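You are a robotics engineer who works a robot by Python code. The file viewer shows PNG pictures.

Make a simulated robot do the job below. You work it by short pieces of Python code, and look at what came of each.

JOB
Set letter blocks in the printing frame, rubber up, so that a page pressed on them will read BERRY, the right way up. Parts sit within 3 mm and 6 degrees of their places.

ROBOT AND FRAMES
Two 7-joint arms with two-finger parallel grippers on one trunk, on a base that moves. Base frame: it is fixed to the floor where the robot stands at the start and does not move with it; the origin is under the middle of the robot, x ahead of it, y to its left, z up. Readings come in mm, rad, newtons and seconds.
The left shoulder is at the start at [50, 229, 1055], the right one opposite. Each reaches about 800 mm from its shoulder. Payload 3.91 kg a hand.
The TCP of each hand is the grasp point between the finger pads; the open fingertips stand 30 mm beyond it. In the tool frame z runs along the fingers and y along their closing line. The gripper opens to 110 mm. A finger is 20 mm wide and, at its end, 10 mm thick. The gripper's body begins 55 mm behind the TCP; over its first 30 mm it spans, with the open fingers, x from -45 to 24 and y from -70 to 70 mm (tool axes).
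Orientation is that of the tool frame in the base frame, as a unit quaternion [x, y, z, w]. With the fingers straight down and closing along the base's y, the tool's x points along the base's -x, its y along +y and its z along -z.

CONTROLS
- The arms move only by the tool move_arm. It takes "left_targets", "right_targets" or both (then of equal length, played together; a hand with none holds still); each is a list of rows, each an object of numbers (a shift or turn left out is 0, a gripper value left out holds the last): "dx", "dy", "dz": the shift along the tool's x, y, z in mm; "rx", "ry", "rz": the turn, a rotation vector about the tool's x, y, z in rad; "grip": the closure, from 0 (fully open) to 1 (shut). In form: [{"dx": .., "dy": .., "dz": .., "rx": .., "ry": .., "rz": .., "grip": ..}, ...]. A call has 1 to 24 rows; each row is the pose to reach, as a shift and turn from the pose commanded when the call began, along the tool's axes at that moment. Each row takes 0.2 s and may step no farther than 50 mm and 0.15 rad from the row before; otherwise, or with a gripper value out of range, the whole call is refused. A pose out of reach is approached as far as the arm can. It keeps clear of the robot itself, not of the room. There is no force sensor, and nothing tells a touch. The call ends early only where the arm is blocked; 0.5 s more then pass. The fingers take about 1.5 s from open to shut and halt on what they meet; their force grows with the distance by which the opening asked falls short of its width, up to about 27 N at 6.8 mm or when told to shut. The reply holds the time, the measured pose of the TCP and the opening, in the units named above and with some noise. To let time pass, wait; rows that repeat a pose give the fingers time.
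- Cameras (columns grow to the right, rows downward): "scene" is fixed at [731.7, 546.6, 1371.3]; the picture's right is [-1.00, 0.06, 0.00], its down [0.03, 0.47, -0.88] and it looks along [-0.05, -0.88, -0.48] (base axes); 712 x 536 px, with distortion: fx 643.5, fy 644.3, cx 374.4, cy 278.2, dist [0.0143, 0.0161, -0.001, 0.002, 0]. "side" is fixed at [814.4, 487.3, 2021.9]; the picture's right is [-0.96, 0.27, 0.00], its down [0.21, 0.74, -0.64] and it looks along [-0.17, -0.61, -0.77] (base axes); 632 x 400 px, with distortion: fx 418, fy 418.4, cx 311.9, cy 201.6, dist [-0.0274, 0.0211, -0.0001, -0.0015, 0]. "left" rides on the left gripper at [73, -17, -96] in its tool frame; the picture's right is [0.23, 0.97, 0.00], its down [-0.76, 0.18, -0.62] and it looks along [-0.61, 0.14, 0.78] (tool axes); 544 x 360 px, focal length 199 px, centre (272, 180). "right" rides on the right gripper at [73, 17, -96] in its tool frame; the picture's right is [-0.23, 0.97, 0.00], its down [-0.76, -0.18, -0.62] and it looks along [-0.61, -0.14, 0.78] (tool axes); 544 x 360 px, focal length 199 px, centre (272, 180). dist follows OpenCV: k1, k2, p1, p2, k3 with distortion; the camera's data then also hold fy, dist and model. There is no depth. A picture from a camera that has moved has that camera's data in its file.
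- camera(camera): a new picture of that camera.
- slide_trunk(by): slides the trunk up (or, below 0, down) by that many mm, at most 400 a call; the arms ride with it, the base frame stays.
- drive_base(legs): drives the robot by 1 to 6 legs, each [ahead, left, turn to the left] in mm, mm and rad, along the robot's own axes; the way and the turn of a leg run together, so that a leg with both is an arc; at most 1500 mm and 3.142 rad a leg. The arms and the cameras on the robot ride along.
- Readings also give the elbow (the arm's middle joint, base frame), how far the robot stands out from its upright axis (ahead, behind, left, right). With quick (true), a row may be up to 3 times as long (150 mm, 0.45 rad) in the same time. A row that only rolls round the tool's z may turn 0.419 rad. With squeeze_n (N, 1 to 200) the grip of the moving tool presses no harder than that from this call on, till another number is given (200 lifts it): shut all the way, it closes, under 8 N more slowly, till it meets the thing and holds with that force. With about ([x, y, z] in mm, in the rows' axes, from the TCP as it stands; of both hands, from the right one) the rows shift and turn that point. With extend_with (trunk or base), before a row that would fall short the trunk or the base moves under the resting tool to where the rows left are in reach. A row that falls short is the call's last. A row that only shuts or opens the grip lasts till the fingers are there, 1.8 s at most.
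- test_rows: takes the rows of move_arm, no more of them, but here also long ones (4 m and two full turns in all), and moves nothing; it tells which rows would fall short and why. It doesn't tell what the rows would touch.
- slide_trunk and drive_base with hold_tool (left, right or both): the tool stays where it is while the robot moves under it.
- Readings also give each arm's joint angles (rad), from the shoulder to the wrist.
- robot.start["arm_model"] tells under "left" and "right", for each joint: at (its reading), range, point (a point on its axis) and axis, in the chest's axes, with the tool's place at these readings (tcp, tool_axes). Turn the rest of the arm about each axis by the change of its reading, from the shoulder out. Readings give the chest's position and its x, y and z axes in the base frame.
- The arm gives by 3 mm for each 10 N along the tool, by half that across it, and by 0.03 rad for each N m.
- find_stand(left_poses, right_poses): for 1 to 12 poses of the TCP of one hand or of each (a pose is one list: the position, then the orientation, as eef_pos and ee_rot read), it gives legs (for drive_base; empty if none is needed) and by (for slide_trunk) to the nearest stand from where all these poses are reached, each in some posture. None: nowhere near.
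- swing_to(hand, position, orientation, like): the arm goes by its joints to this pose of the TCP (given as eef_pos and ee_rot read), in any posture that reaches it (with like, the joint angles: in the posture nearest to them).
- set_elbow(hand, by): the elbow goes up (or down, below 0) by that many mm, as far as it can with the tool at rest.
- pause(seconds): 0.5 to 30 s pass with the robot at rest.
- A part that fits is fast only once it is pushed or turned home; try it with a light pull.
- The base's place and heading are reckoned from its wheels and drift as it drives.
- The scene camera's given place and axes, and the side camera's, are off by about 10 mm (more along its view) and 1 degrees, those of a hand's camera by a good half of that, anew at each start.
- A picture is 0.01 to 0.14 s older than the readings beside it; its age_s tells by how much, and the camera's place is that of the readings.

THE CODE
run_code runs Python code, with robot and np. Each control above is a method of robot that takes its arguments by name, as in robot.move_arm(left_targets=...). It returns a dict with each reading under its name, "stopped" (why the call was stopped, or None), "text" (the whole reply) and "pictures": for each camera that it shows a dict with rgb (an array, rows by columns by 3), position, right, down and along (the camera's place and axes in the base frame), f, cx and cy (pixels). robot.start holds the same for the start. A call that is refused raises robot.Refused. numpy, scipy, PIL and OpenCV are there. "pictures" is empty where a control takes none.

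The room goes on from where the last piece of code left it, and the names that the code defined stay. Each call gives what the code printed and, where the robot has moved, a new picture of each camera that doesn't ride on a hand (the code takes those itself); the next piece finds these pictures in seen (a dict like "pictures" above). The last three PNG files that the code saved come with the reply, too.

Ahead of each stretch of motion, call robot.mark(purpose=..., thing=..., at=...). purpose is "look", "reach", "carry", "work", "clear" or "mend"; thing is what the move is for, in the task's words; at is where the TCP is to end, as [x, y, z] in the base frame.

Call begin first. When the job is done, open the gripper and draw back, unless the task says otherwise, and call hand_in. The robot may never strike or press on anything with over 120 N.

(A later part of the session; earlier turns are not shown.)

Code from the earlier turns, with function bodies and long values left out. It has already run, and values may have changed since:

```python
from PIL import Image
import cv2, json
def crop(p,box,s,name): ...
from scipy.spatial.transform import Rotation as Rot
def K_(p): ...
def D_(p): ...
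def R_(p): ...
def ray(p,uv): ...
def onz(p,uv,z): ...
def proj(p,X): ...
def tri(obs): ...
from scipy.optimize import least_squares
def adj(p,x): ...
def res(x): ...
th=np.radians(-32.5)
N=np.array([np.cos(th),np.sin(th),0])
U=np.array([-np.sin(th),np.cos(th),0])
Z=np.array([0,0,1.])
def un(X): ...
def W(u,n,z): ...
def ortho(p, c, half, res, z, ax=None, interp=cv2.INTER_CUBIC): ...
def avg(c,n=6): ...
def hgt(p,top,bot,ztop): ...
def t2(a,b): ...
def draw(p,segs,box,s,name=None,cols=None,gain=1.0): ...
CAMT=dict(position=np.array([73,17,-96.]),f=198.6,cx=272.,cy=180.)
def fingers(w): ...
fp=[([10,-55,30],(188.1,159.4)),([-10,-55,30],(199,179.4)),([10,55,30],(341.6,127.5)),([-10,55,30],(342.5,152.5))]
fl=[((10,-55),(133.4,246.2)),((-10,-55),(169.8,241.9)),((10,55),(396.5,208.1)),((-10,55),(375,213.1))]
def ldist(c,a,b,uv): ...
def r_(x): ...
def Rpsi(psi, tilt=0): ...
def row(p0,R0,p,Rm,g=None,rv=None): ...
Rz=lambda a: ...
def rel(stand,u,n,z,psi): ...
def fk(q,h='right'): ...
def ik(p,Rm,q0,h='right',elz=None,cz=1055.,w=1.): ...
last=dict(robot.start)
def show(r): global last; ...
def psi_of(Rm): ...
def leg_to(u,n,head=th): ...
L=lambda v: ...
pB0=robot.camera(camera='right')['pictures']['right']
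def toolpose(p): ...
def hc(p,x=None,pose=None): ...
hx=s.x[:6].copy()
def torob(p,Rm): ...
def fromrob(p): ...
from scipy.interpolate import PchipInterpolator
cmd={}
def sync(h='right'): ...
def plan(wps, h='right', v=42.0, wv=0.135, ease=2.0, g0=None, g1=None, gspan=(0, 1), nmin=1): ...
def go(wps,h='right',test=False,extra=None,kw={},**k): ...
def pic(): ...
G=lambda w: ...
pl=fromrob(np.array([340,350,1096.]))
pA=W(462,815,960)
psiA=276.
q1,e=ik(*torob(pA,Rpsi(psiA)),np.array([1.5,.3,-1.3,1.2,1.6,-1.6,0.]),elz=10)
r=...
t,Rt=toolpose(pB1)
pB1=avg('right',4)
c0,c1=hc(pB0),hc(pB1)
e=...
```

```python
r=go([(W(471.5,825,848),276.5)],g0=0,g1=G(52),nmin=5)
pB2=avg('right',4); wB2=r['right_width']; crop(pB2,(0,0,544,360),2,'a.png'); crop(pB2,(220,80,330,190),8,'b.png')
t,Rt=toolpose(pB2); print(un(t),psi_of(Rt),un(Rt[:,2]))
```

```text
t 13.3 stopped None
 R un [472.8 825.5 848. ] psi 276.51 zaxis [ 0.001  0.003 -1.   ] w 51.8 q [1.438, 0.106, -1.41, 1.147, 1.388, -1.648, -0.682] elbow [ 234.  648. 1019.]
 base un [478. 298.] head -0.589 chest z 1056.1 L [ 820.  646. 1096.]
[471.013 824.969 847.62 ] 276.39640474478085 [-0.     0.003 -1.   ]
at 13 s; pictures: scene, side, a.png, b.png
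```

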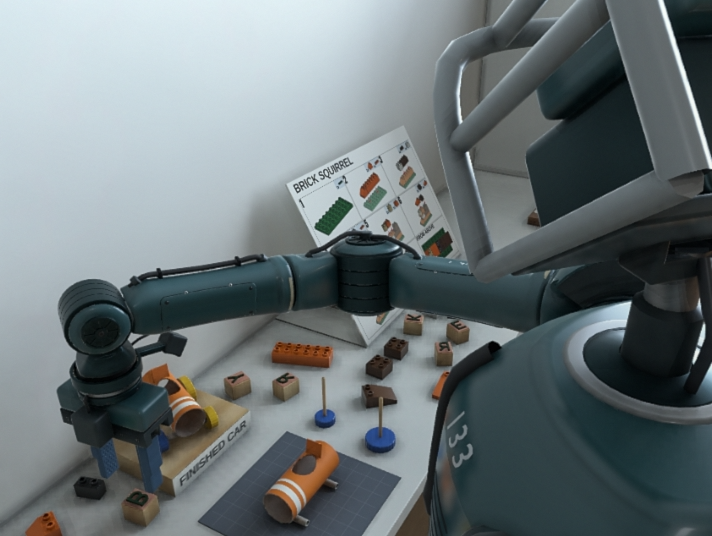

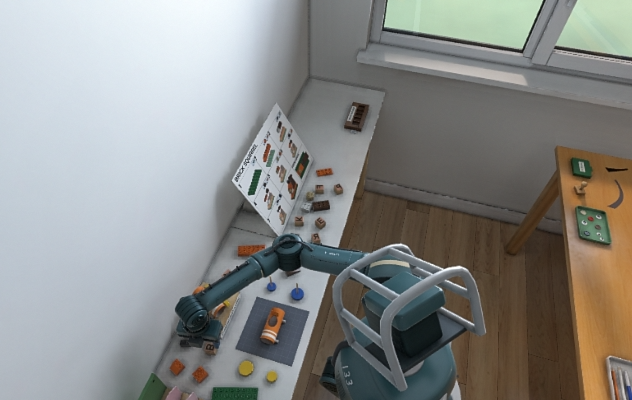

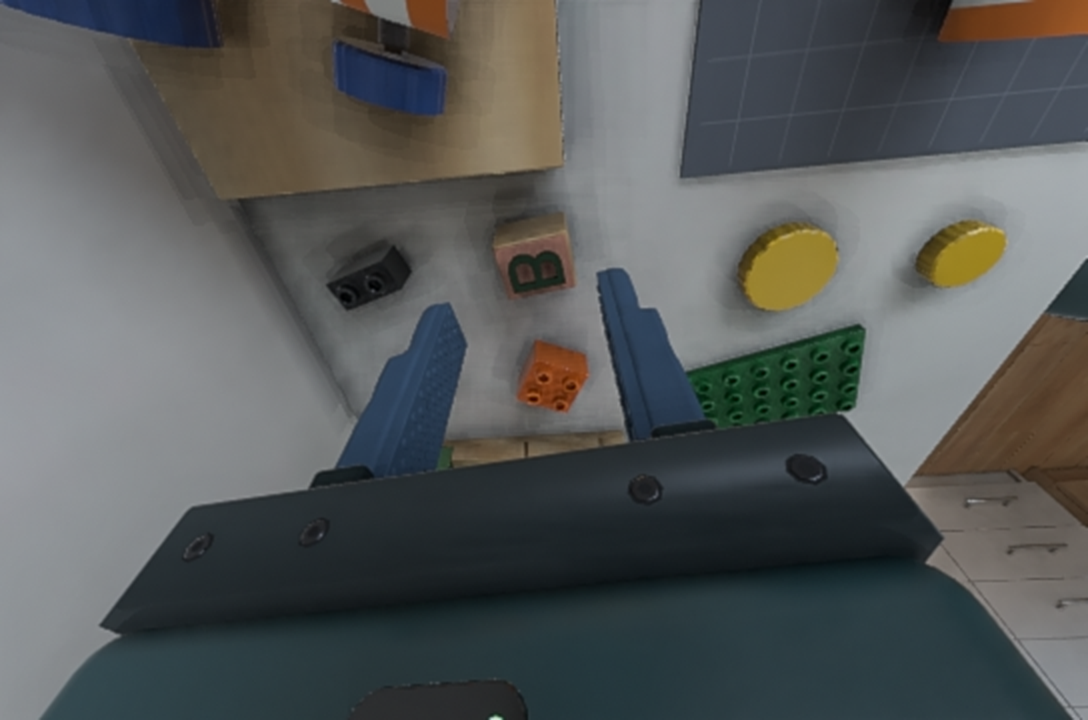

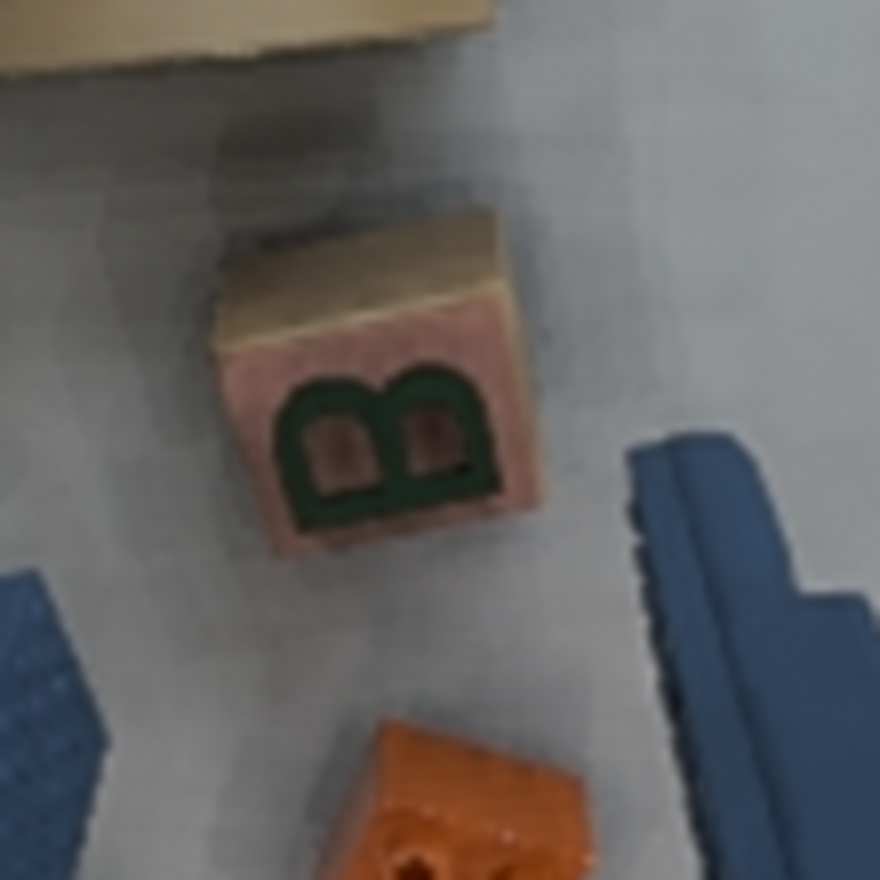

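```python
def match(ca,cb,X,half=16,res=3,blur=1.):
    # returns pixel in cb of the point X (as seen in ca), by aligning top-down patches
    def f(c,h):
        im=ortho(c,X,h,res,X[2]).astype(np.float32); im=cv2.GaussianBlur(im,(0,0),blur*res); return im
    a=f(ca,half); b=f(cb,half+8)
    m=cv2.matchTemplate(b,a,cv2.TM_CCOEFF_NORMED); _,mx,_,(j,i)=cv2.minMaxLoc(m)
    if not(0<i<m.shape[0]-1 and 0<j<m.shape[1]-1): return None,0
    dj=(m[i,j-1]-m[i,j+1])/(2*(m[i,j-1]-2*m[i,j]+m[i,j+1])); di=(m[i-1,j]-m[i+1,j])/(2*(m[i-1,j]-2*m[i,j]+m[i+1,j]))
    Y=X-U*((j+dj)/res-8)-N*((i+di)/res-8)
    return proj(cb,Y)[0],mx
VS=[pB0,pB1,pB2]; cs=[hc(p) for p in VS]
feat={'B':((525/2,211/2),779.,12),'m4':((616/2,151.5/2),753.6,14),'y1':((696/2,215/2),763.,26),'y2':((812/2,204/2),763.,22),'plfl':((537/2,144/2),778.,8),'or1':((540/2,303/2),774.,13),'m3':((897/2,121/2),753.6,14),'g1':((735/2,266/2),757.,12),'g2':((614/2,320/2),757.,12),'grid':((680/2,95/2),753.6,22)}
OB={}
for k,(uv,z,h) in feat.items():
    X=onz(cs[1],uv,z); o={1:np.array(uv)}
    for j in(0,2):
        q=proj(cs[j],X)[0]
        if not(5<q[0]<539 and 5<q[1]<355): continue
        m,sc_=match(cs[1],cs[j],X,h)
        print(k,j,None if m is None else np.round(m-q,1),round(sc_,2))
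        if sc_>.8: o[j]=m
    if len(o)>1: OB[k]=o
pt2=dict(adj(CAMT,hx),rgb=pB2['rgb'])
a=draw(pt2,fingers(wB2),(185,140,245,240),9,None,gain=1.8); b=draw(pt2,fingers(wB2),(290,125,350,225),9,None,gain=1.8)
Image.fromarray(np.hstack([a,b])).save('a.png')
```

```text
B 0 [-1.8  1.6] 0.93
B 2 [ 1.8 -0.3] 0.98
m4 0 [-2.   1.5] 0.99
m4 2 [ 1.8 -0.2] 1.0
y1 0 [-3.1  0.2] 0.75
y1 2 [ 2.1 -1.1] 0.94
y2 0 [-5.6  2.9] 0.63
y2 2 [ 3.1 -1.6] 0.96
plfl 0 None 0
plfl 2 [ 1.3 -0.9] 0.97
or1 0 [-2.4  1. ] 0.58
or1 2 [1.4 0.3] 0.74
g1 0 None 0
g1 2 [ 3.  -1.4] 0.9
g2 0 [-2.1  1.4] 0.83
g2 2 None 0
grid 0 None 0
grid 2 [ 4.  -1.9] 0.99
at 13 s; pictures: a.png
```

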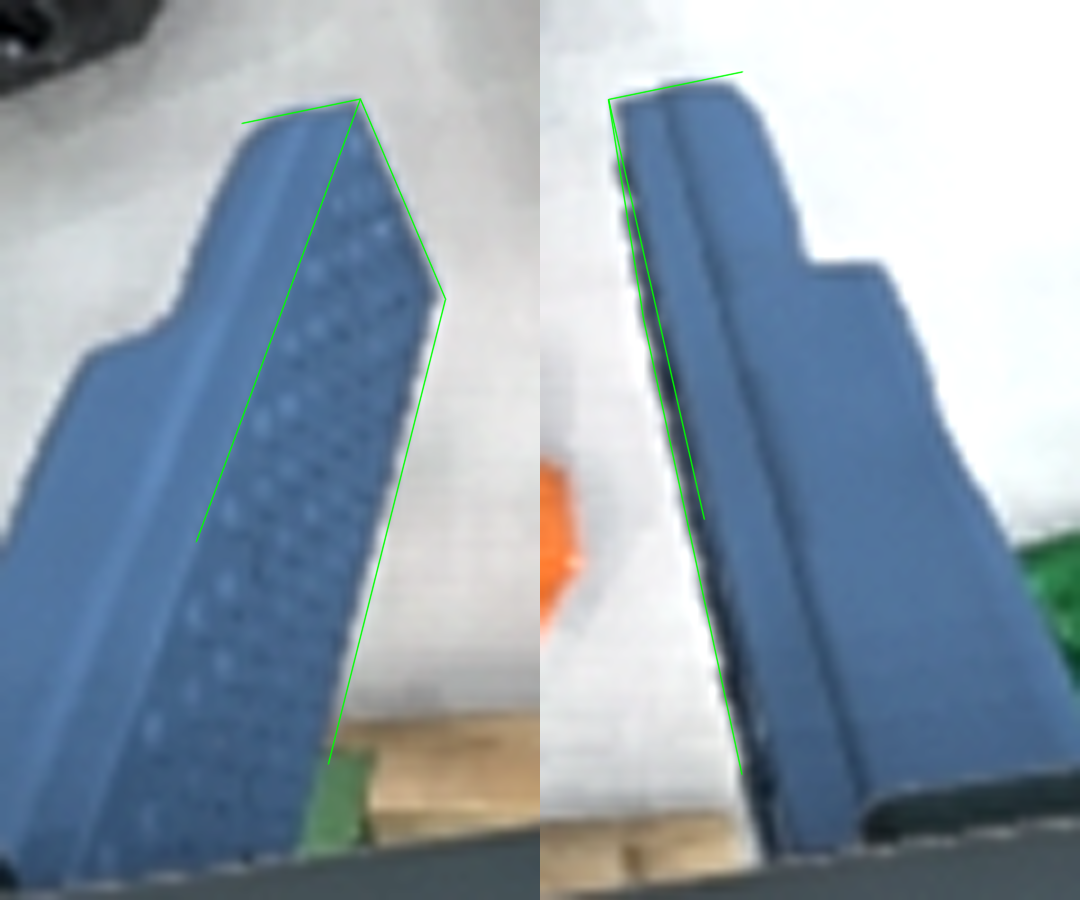

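```python
fp+=[([10,-25.9,30],(185+355/9,140+102/9)),([-10,-25.9,30],(185+437/9,140+297/9)),([10,25.9,30],(290+74/9,125+101/9))]
fl+=[((-10,-25.9),(185+303/9,140+850/9)),((10,-25.9),(185+70/9,140+870/9)),((10,25.9),(290+247/9,125+855/9))]
def r_(x):
    c=adj(CAMT,x); r=[]
    for X,uv in fp: r+=list((proj(c,[np.sign(X[0])*x[6],X[1]+np.sign(X[1])*x[7],X[2]])[0]-uv)/.5)
    for (a,b),uv in fl: bb=b+np.sign(b)*x[7]; r.append(ldist(c,[np.sign(a)*x[6],bb,30],[np.sign(a)*x[6],bb,-30],uv)/.5)
    return np.r_[r,x[:3]/4,x[3:6]/.008,(x[6]-10)/.5,x[7]/.4]
def vpose(p,d):
    t,Rt=toolpose(p); return t+d[:3],Rot.from_rotvec(d[3:]).as_matrix()@Rt
def BA(sets):
    # sets: list of (views, observations, groups of equal height)
    x0=[np.r_[hx,10,0]]; sc_=[np.r_[1,1,1,.002,.002,.002,1,1]]
    for V,O,_ in sets:
        x0.append(np.zeros(6*len(V))); sc_.append(np.tile([1,1,1,.002,.002,.002],len(V)))
        x0.append(np.array([tri([(hc(V[j]),uv) for j,uv in o.items()])[0] for o in O.values()]).ravel()); sc_.append(np.ones(3*len(O)))
    ix=np.cumsum([len(a) for a in x0])[:-1]
    def f(x):
        ps=np.split(x,ix); r=[r_(ps[0])]
        for n,(V,O,gr) in enumerate(sets):
            d=ps[1+2*n].reshape(-1,6); X=ps[2+2*n].reshape(-1,3); c=[hc(V[j],ps[0][:6],vpose(V[j],d[j])) for j in range(len(V))]
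            r+=[(d[:,:3]/.7).ravel(),(d[:,3:]/.0015).ravel()]; ks=list(O)
            for i,o in enumerate(O.values()):
                for j,uv in o.items(): r.append((proj(c[j],X[i])[0]-uv)/.35)
            for g in gr:
                z=np.array([X[ks.index(k),2] for k in g if k in ks]); r.append((z-z.mean())/.3)
        return np.concatenate(r)
    s=least_squares(f,np.concatenate(x0),x_scale=np.concatenate(sc_),loss='soft_l1'); ps=np.split(s.x,ix)
    cov=np.sqrt(np.diag(np.linalg.inv(s.jac.T@s.jac)))
    print('hx',ps[0][:3],ps[0][3:6]*1e3,ps[0][6:],'sd',cov[:3],cov[3:6]*1e3,'rms',np.std(s.fun))
    return ps[0][:6],[(ps[1+2*n].reshape(-1,6),dict(zip(sets[n][1],ps[2+2*n].reshape(-1,3)))) for n in range(len(sets))]
OB['y1'][0]=np.array([996/2,144/2]) if False else OB['y1'].get(0,None)
if OB['y1'][0] is None: del OB['y1'][0]
OB.pop('g2',None)
SETS=[(VS,OB,[['m4','grid'],['y1','y2']])]
hx,out=BA(SETS); print(out[0][0]); 
for k,X in out[0][1].items(): print(k,np.round(un(X),1))
cs=[hc(p,None,vpose(p,d)) for p,d in zip(VS,out[0][0])]
Image.fromarray(np.hstack([ortho(c,W(472,825,0),25,10,778) for c in cs[1:]])).save('a.png')
```

```text
hx [-0.619  5.097  0.888] [-4.353  7.562 -6.735] [9.776 0.606] sd [0.547 0.4   0.911] [2.097 3.438 2.665] rms 0.5614001658242622
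[[ 0.067  0.324  0.164  0.001 -0.     0.   ]
 [-0.648 -0.131  0.101 -0.     0.001  0.001]
 [ 0.505 -0.17  -0.28   0.    -0.    -0.001]]
B [469.4 822.7 785.6]
m4 [446.9 758.6 758.5]
y1 [493.6 702.2 765.1]
y2 [495.5 621.  765.1]
plfl [432.2 810.1 780.2]
g1 [539.3 664.8 760.4]
grid [419.4 718.  758.6]
at 13 s; pictures: a.png
```

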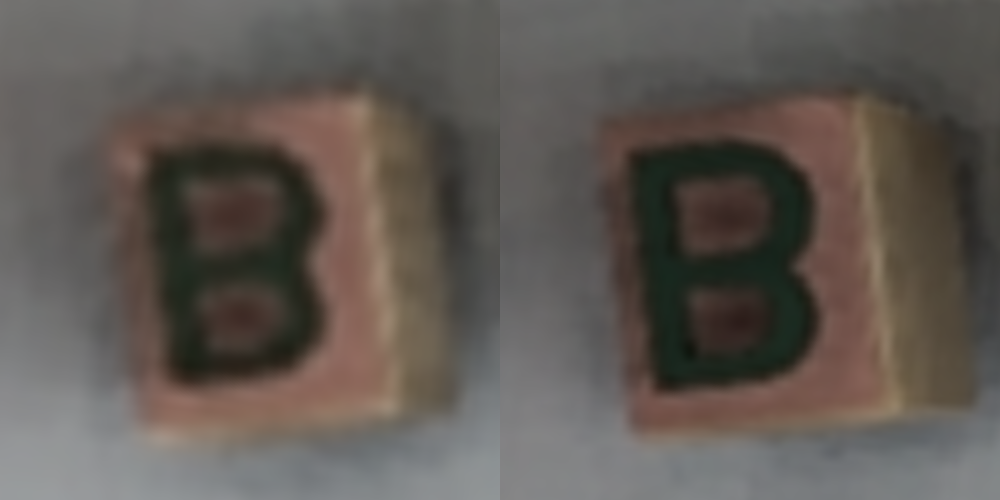

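```python
def boxpts(u,n,psi,w,l,zt,zb):
    # w along the tool's x (camera side +), l along the tool's y; order: top near-left, near-right, far-right, far-left, then the bottom
    Rm=Rpsi(psi); c=W(u,n,0)
    return np.array([c+Rm[:,0]*a*w/2+Rm[:,1]*b*l/2+Z*z for z in(zt,zb) for a,b in((1,-1),(1,1),(-1,1),(-1,-1))])
o2=np.array([(215,353),(513,278),(547,505),(277,560),(225,262),(495,207)])/8+(220,80)
o1=np.array([(210,297),(598,203),(660,505),(312,598),(232,215),(582,127)])/16+(235,80)
def f(x):
    X=boxpts(*x)[:6]; return np.r_[(proj(cs[2],X)-o2).ravel(),(proj(cs[1],X)-o1).ravel()]
s=least_squares(f,[470,823,276,26,32,780,757]); print(s.x,np.round(s.fun,1))
def boxsegs(X): return [(X[i],X[(i+1)%4]) for i in range(4)]+[(X[0],X[4]),(X[1],X[5]),(X[4],X[5])]
draw(cs[2],boxsegs(boxpts(*s.x)),(235,95,305,160),12,'a.png',gain=1.4)
bB=s.x.copy()
print(un(vpose(pB2,out[0][0][2])[0]),un(cmd['right']['p']))
```

```text
[470.933 822.932 276.57   25.993  32.095 780.771 756.044] [-0.8 -0.5 -0.7  0.5  0.5 -0.1 -0.  -0.   0.7  0.6  0.4 -0.3  0.2 -0.  -0.5 -0.1  0.   0.4 -0.5 -0.1  0.4  0.   0.4 -0.1]
[471.141 825.486 847.34 ] [471.5 825.  848. ]
at 13 s; pictures: a.png
```

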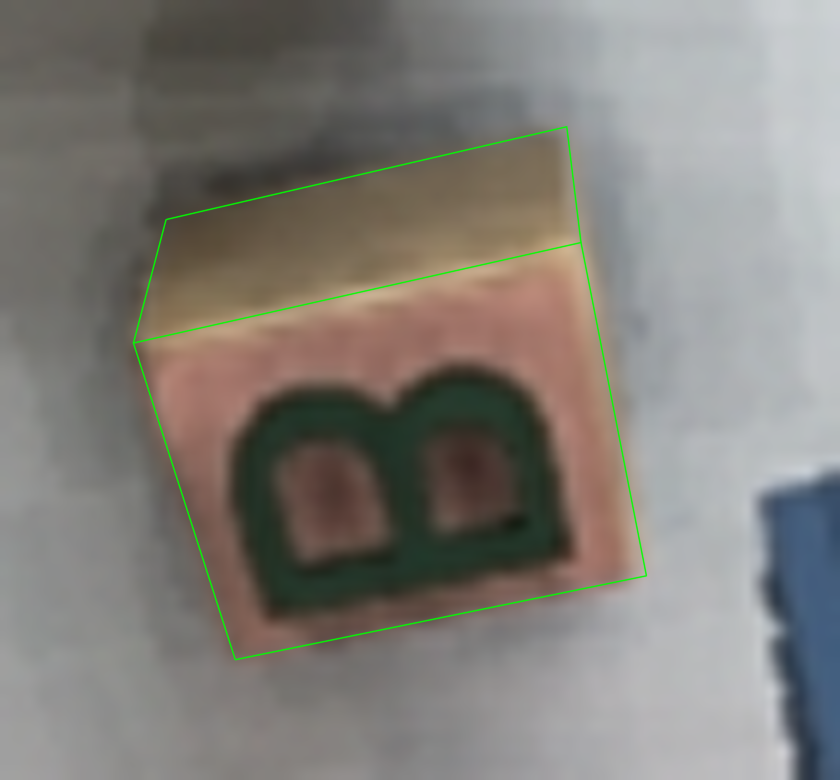

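```python
robot.mark(purpose='reach',thing='letter block B',at=L(W(471.2,822.6,800.8)))
r=go([(W(471.2,822.6,800.8),276.6)],v=20,nmin=4,extra=[{},{'grip':G(22)}])
pB3=avg('right',4); wB3=r['right_width']; crop(pB3,(220,100,330,210),8,'b.png')
t,Rt=toolpose(pB3); print(un(t),psi_of(Rt),un(Rt[:,2]))
```

```text
t 15.3 stopped None
 R un [471.4 824.4 800.7] psi 276.51 zaxis [ 0.001  0.003 -1.   ] w 31.2 q [1.36, 0.106, -1.442, 1.134, 1.333, -1.576, -0.691] elbow [230. 643. 990.]
 base un [478. 298.] head -0.589 chest z 1056.1 L [ 820.  646. 1096.]
[470.024 824.134 799.981] 276.358679079945 [ 0.002  0.002 -1.   ]
at 15 s; pictures: scene, side, b.png
```

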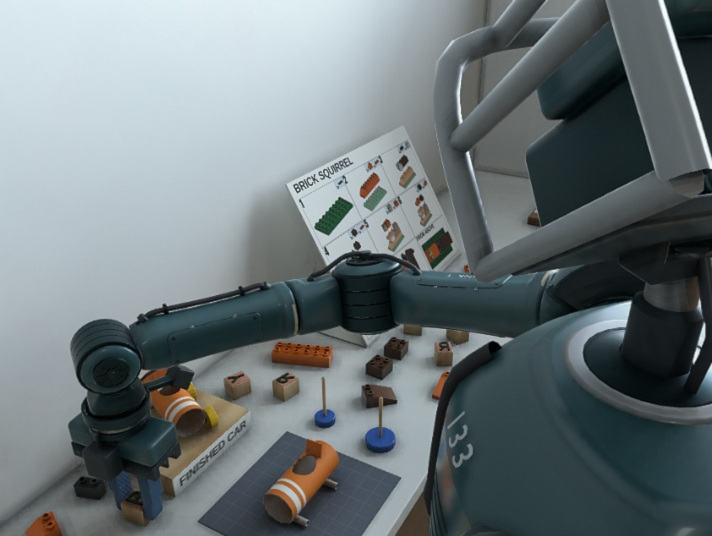

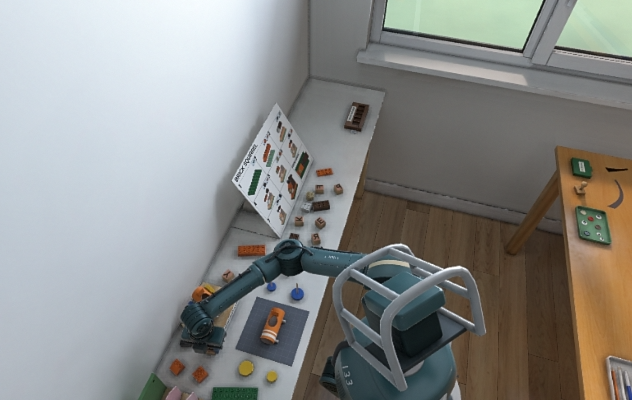

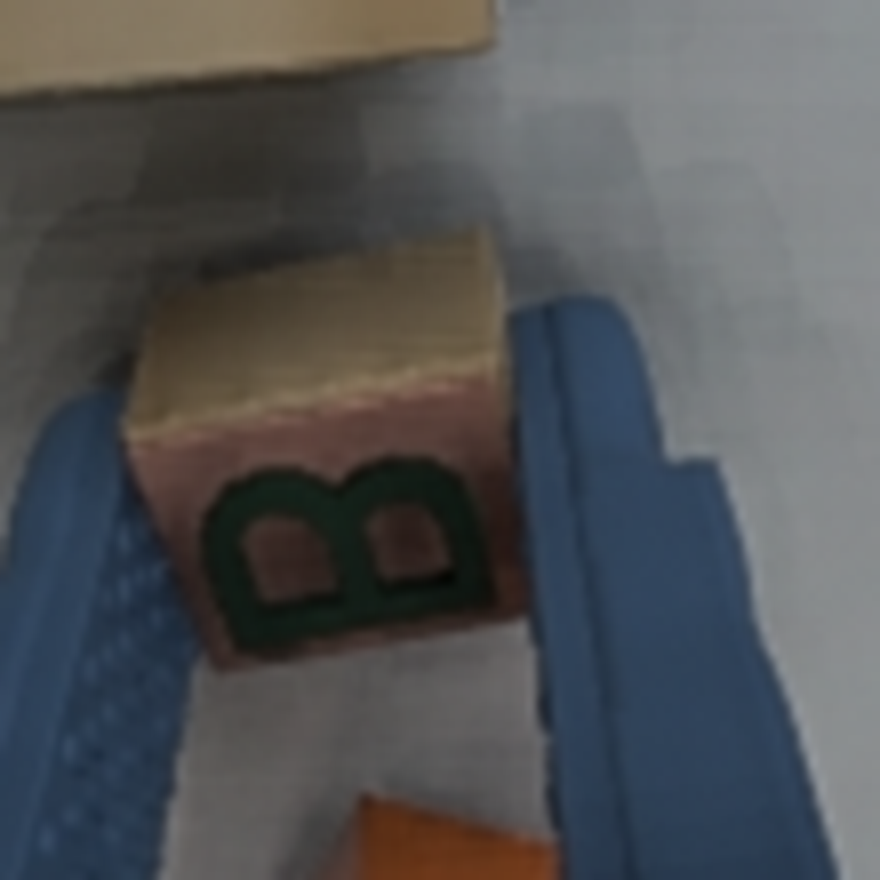

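```python
def testrel(wps):
    # wps in the present base frame; long rows
    c=cmd['right']; R0=Rpsi(c['psi'],c['tilt'])
    print(robot.test_rows(right_targets=[row(c['p'],R0,w[0],Rpsi(w[1],w[2] if len(w)>2 else 0)) for w in wps])['text'])
hd=np.degrees(last['robot x, y, heading'][2]-th)
RB=lambda x,y,z:fromrob(np.array([x,y,z],float))
testrel([(W(471,818,860),272),(W(390,765,915),250),(RB(380,-470,915),170),(RB(390,-640,890),90),(RB(390,-655,800),90),(RB(390,-655,880),90),(RB(400,-400,900),150),(RB(400,-100,900),210),(RB(390,63,850),240),(RB(390,63,800),240),(RB(390,63,880),240),(RB(400,-300,900),170),(RB(390,-625,860),90),(RB(390,-625,800),90),(RB(390,-625,880),90),(RB(400,-300,900),180),(RB(390,135,880),213),(RB(390,135,800),213),(RB(390,135,880),213),(RB(400,-300,900),240),(RB(390,-595,860),270),(RB(390,-595,800),270)])
```

```text
Traceback (most recent call last):
  File "code21", line 8, in <module>
    testrel([(W(471,818,860),272),(W(390,765,915),250),(RB(380,-470,915),170),(RB(390,-640,890),90),(RB(390,-655,800),90),(RB(390,-655,880),90),(RB(400,-400,900),150),(RB(400,-100,900),210),(RB(390,63,850),240),(RB(390,63,800),240),(RB(390,63,880),240),(RB(400,-300,900),170),(RB(390,-625,860),90),(RB(390,-625,800),90),(RB(390,-625,880),90),(RB(400,-300,900),180),(RB(390,135,880),213),(RB(390,135,800),213),(RB(390,135,880),213),(RB(400,-300,900),240),(RB(390,-595,860),270),(RB(390,-595,800),270)])
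    ~~~~~~~^^^^^^^^^^^^^^^^^^^^^^^^^^^^^^^^^^^^^^^^^^^^^^^^^^^^^^^^^^^^^^^^^^^^^^^^^^^^^^^^^^^^^^^^^^^^^^^^^^^^^^^^^^^^^^^^^^^^^^^^^^^^^^^^^^^^^^^^^^^^^^^^^^^^^^^^^^^^^^^^^^^^^^^^^^^^^^^^^^^^^^^^^^^^^^^^^^^^^^^^^^^^^^^^^^^^^^^^^^^^^^^^^^^^^^^^^^^^^^^^^^^^^^^^^^^^^^^^^^^^^^^^^^^^^^^^^^^^^^^^^^^^^^^^^^^^^^^^^^^^^^^^^^^^^^^^^^^^^^^^^^^^^^^^^^^^^^^^^^^^^^^^^^^^^^^^^^^^^^^^^^^^^^^^^^^^^^^^^^^^^^^^^^^^^^^^^^^^^^^^^^^^^^^^^^^^^^^^^^^^^^^^^^^^^^^^^^^^^^^^^^^^^^^^^^^^^^^^^^^^^^^^^^^^^^^^^^^^^^^^^^^^^^^^^^
  File "code21", line 5, in testrel
    print(robot.test_rows(right_targets=[row(c['p'],R0,w[0],Rpsi(w[1],w[2] if len(w)>2 else 0)) for w in wps])['text'])
          ~~~~~~~~~~~~~~~^^^^^^^^^^^^^^^^^^^^^^^^^^^^^^^^^^^^^^^^^^^^^^^^^^^^^^^^^^^^^^^^^^^^^^^^^^^^^^^^^^^^^
Refused: row 21 goes too far
at 15 s; pictures: scene, side
```

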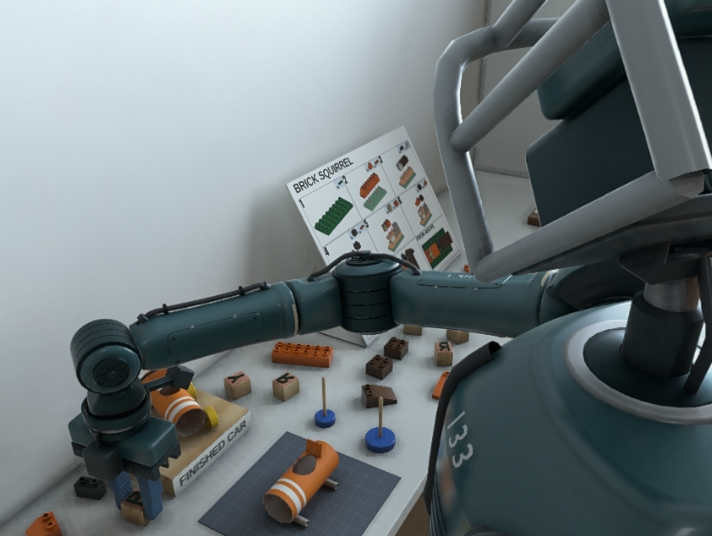

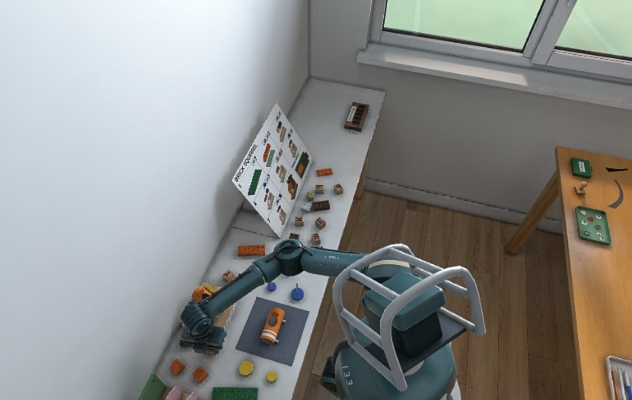

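```python
testrel([(W(471,818,860),272),(W(390,765,915),250),(RB(380,-470,915),170),(RB(390,-640,890),90),(RB(390,-655,800),90),(RB(390,-655,880),90),(RB(400,-400,900),150),(RB(400,-100,900),210),(RB(390,63,850),240),(RB(390,63,800),240),(RB(390,63,880),240),(RB(400,-300,900),170),(RB(390,-625,860),90),(RB(390,-625,800),90),(RB(390,-625,880),90),(RB(400,-300,900),180),(RB(390,135,880),213),(RB(390,135,800),213)])
```

```text
right hand would fall short: row 4, 5, 6, 7, 13, 14, 15, 16 (row 4: joint 7 at its end (1 is at the shoulder); short by 64.0 mm and 1.78 rad; another posture of the arm reaches the last pose; with extend_with the robot looks for a place from which the rows are in reach)
at 15 s; pictures: scene, side
```

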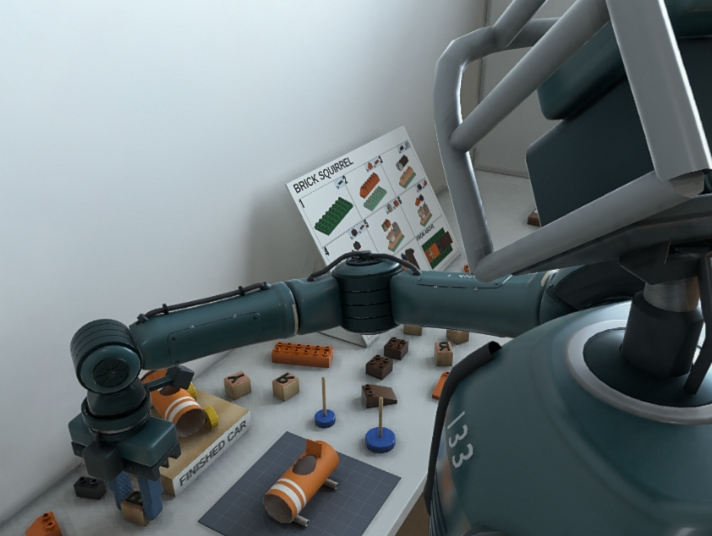

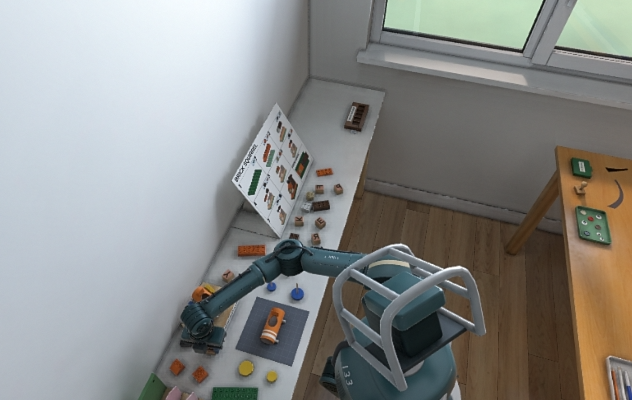

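```python
def testrel(wps):
    c=cmd['right']; R0=Rpsi(c['psi'],c['tilt']); rows=[]
    for w in wps:
        Rm=Rpsi(w[1],w[2] if len(w)>2 else 0); rv=Rot.from_matrix(R0.T@Rm).as_rotvec(); an=np.linalg.norm(rv)
        if abs(w[1]-c['psi'])>180: rv=rv*(1-2*np.pi/an)
        rows.append(row(c['p'],R0,w[0],None,None,rv))
    print(robot.test_rows(right_targets=rows)['text'])
testrel([(W(471,818,860),272),(W(390,765,915),250),(RB(380,-470,915),170),(RB(390,-640,890),90),(RB(390,-655,800),90),(RB(390,-655,880),90),(RB(400,-400,900),150),(RB(400,-100,900),210),(RB(390,63,850),240),(RB(390,63,800),240),(RB(390,63,880),240),(RB(400,-300,900),170),(RB(390,-625,860),90),(RB(390,-625,800),90),(RB(390,-625,880),90),(RB(400,-300,900),180),(RB(390,135,880),213),(RB(390,135,800),213)])
```

```text
every row is in reach
at 15 s; pictures: scene, side
```

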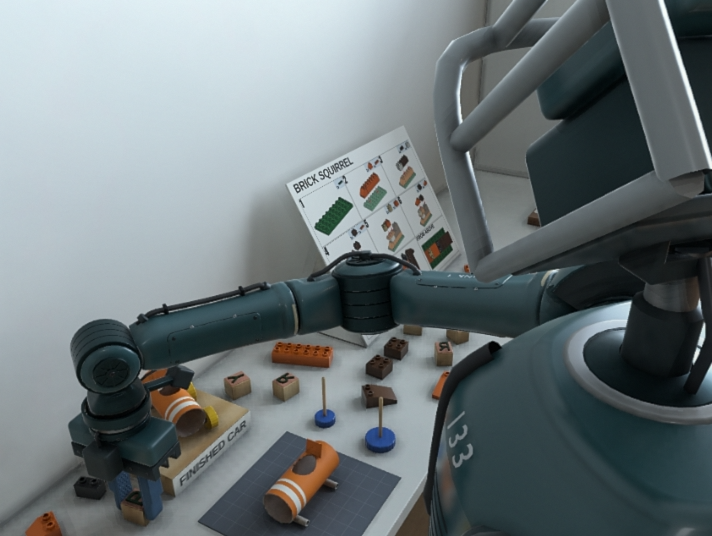

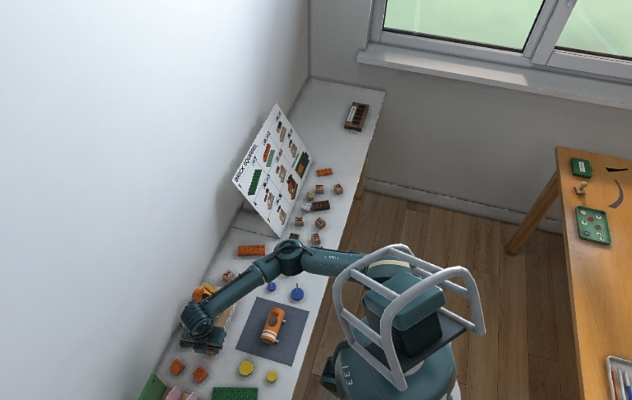

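```python
robot.mark(purpose='carry',thing='letter block B',at=L(W(-785,610,800)))
r=go([(W(471,820,855),274),(W(400,770,912),252),(RB(385,-480,915),165)])
if r and not r['stopped']:
    pB4=pic()
    r=robot.drive_base(legs=[[-42.,-610.,0.]]); show(r); sync()
    pF0=avg('right',4); crop(pF0,(0,0,544,360),2,'a.png')
```

```text
t 19.4 stopped None
 R un [ -9.2 670.7 914.8] psi 164.96 zaxis [-0.001  0.004 -1.   ] w 30.7 q [1.393, 1.487, -1.223, 1.745, 1.583, -1.74, 0.499] elbow [ -62.  378. 1054.]
 base un [478. 298.] head -0.589 chest z 1054.7 L [ 820.  646. 1096.]
t 24.9 stopped None
 R un [-591.2  627.3  913.5] psi 165.47 zaxis [-0.002  0.002 -1.   ] w 30.7 q [1.393, 1.487, -1.223, 1.745, 1.583, -1.74, 0.499] elbow [-641.  337. 1053.]
 base un [-102.  248.] head -0.582 chest z 1055.2 L [ 237.  598. 1097.]
at 25 s; pictures: scene, side, a.png
```

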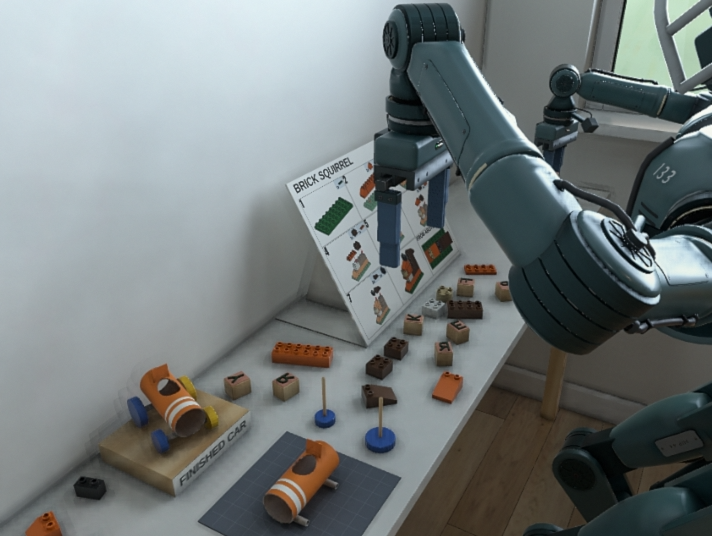

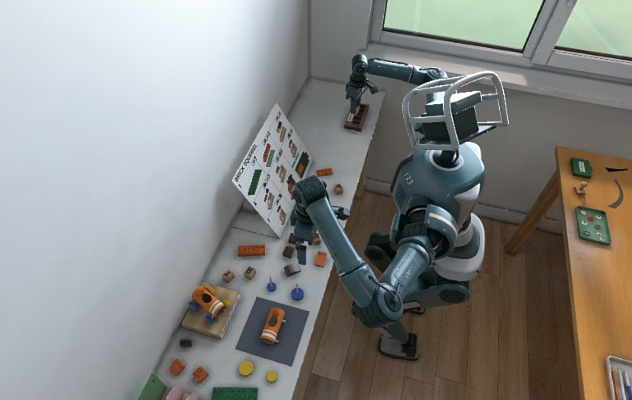

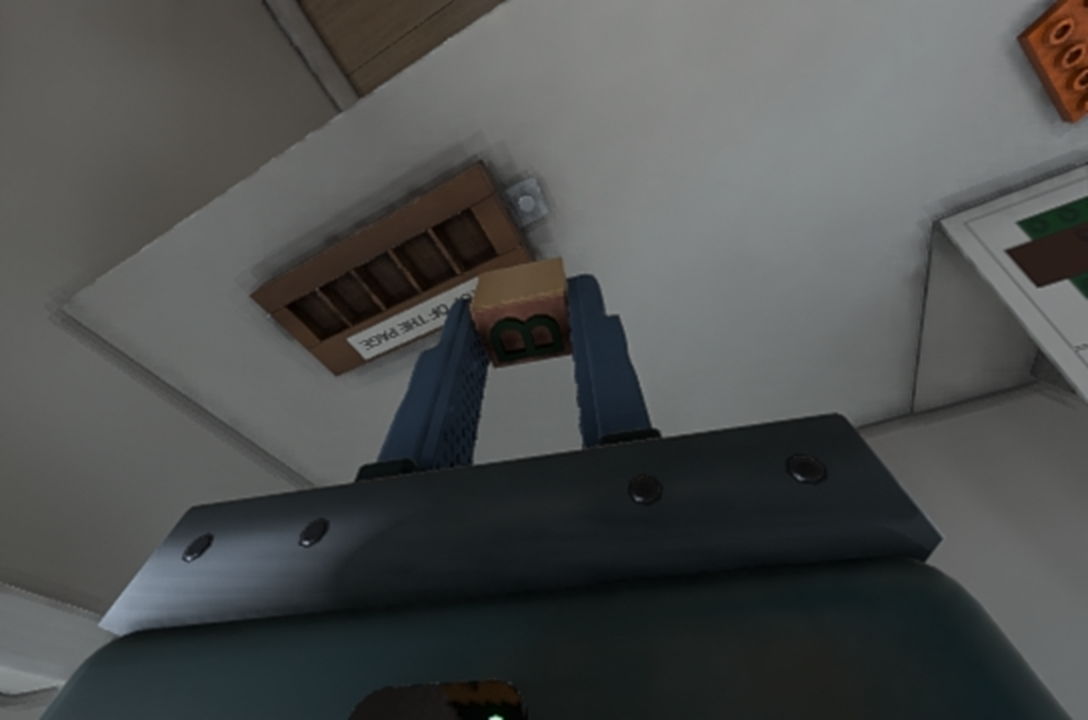

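```python
c=hc(pF0)
Image.fromarray(np.clip(ortho(c,W(-695,635,0),(110,60),5,773)*2.0,0,255).astype(np.uint8)).save('a.png')
draw(c,[],(120,70,280,195),7,'b.png',gain=2.2)
Image.fromarray(np.hstack([draw(p,[],(230,120,300,195),7,None,gain=g) for p,g in((pB3,1.5),(pF0,2))])).save('c.png')
```

```text
at 25 s; pictures: a.png, b.png, c.png
```

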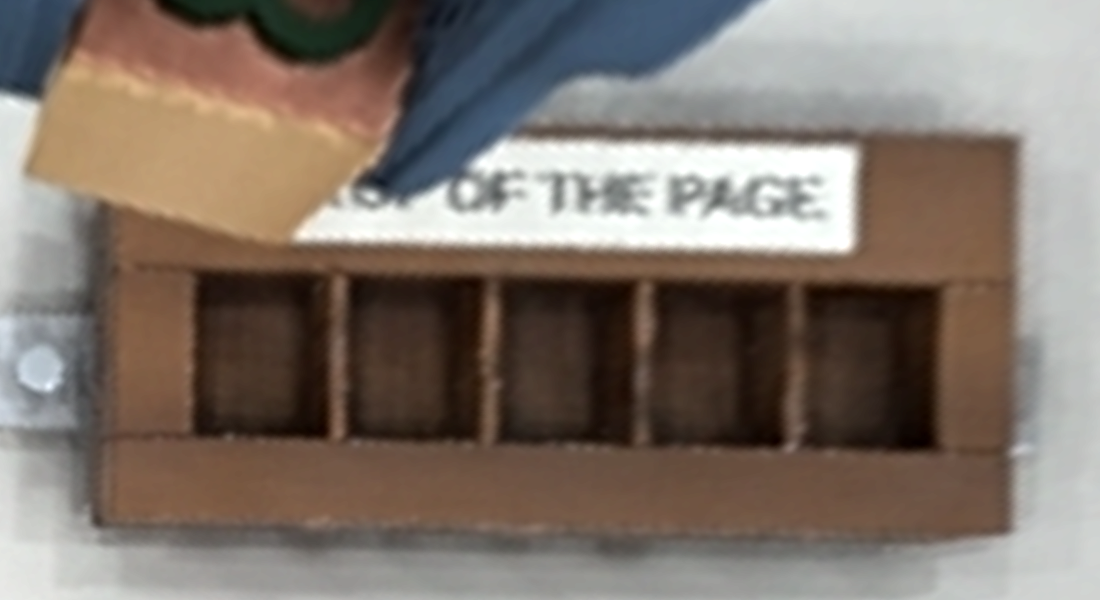

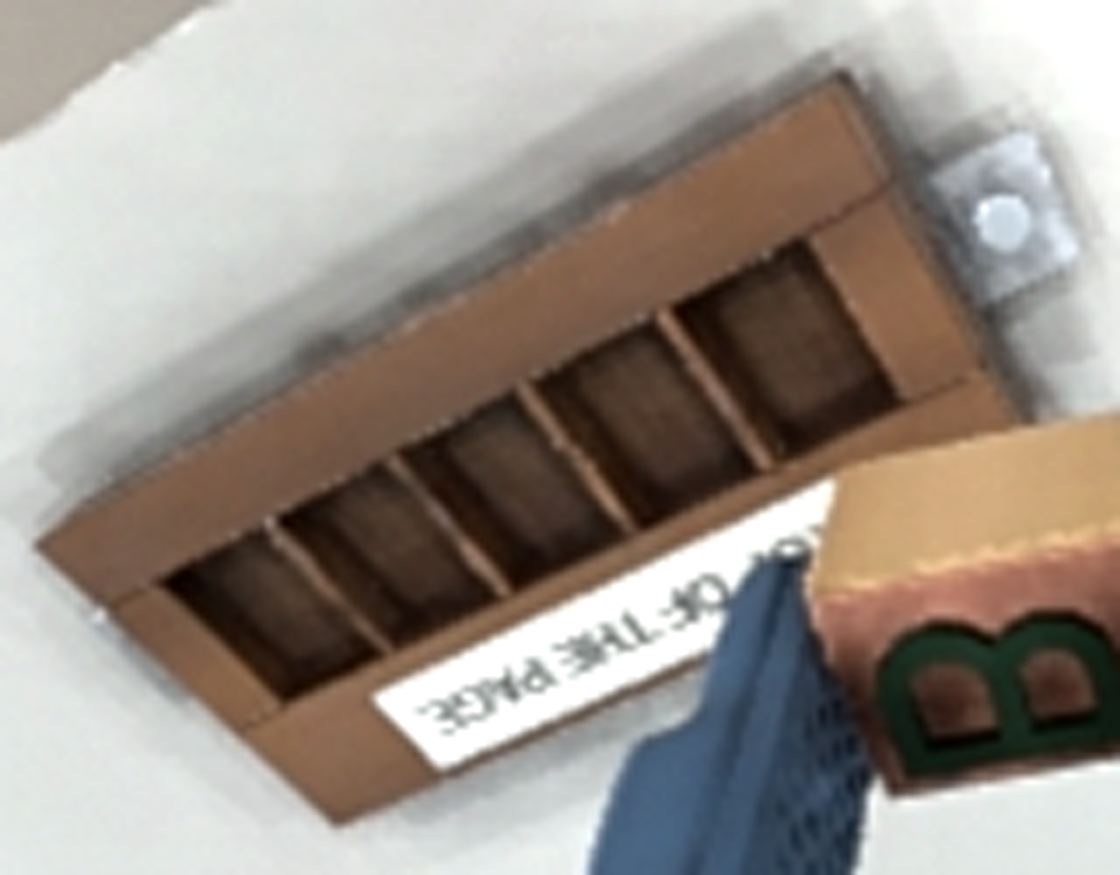

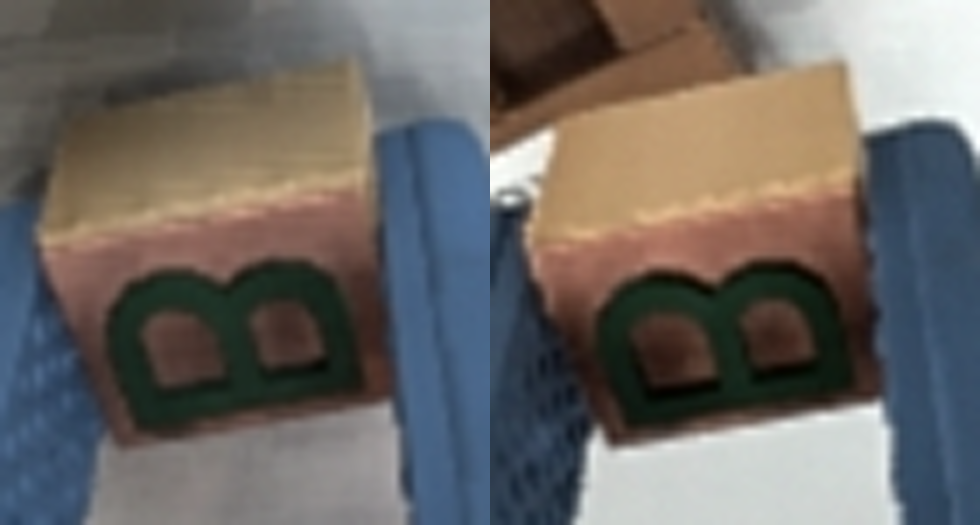

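```python
robot.mark(purpose='carry',thing='letter block B',at=L(W(-760,621,801)))
r=go([(W(-730,621,872),100),(W(-760,621,842),89.2)])
pF1=avg('right',4); c=hc(pF1)
Image.fromarray(np.clip(ortho(c,W(-695,635,0),(110,60),5,773)*2.0,0,255).astype(np.uint8)).save('a.png')
draw(c,[],(170,0,370,200),5,'b.png',gain=2.2)
t,Rt=toolpose(pF1); print(un(t),psi_of(Rt),un(Rt[:,2]))
```

```text
t 27.6 stopped None
 R un [-759.5  621.   843.5] psi 89.22 zaxis [-0.003  0.001 -1.   ] w 30.7 q [1.234, 1.454, -1.25, 1.138, 1.538, -1.541, 1.248] elbow [-637.  346. 1045.]
 base un [-102.  248.] head -0.582 chest z 1055.7 L [ 239.  598. 1096.]
[-759.965  621.804  842.331] 89.17988291415024 [-0.006  0.    -1.   ]
at 28 s; pictures: scene, side, a.png, b.png
```

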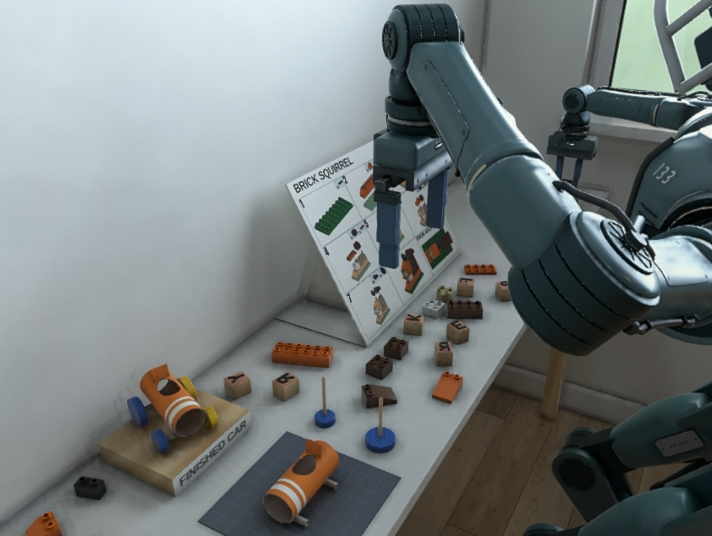

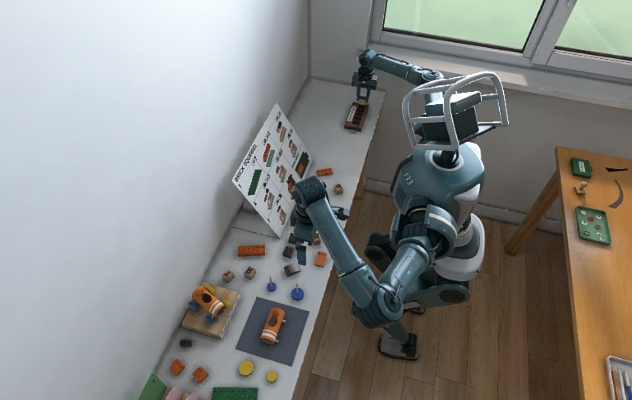

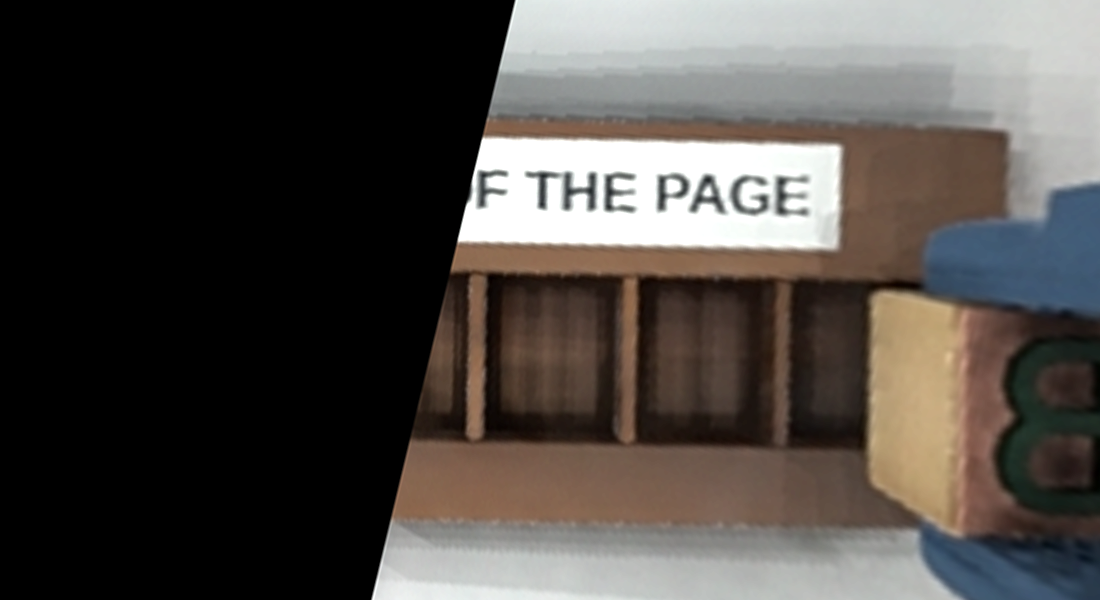

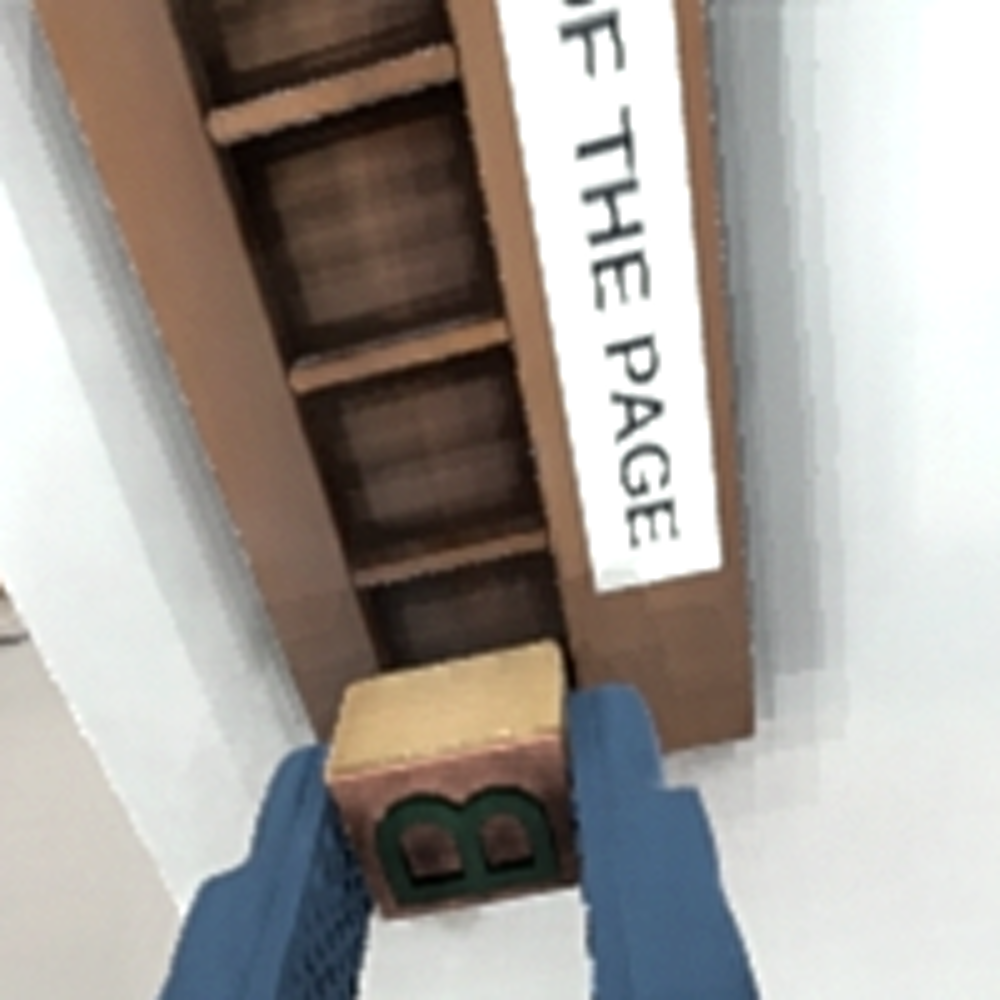

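```python
from scipy.ndimage import map_coordinates, gaussian_filter1d
from matplotlib.path import Path
```

```text
Traceback (most recent call last):
  File "code27", line 3, in <module>
    from matplotlib.path import Path
ModuleNotFoundError: No module named 'matplotlib'
at 28 s; pictures: none, as the robot has not moved
```

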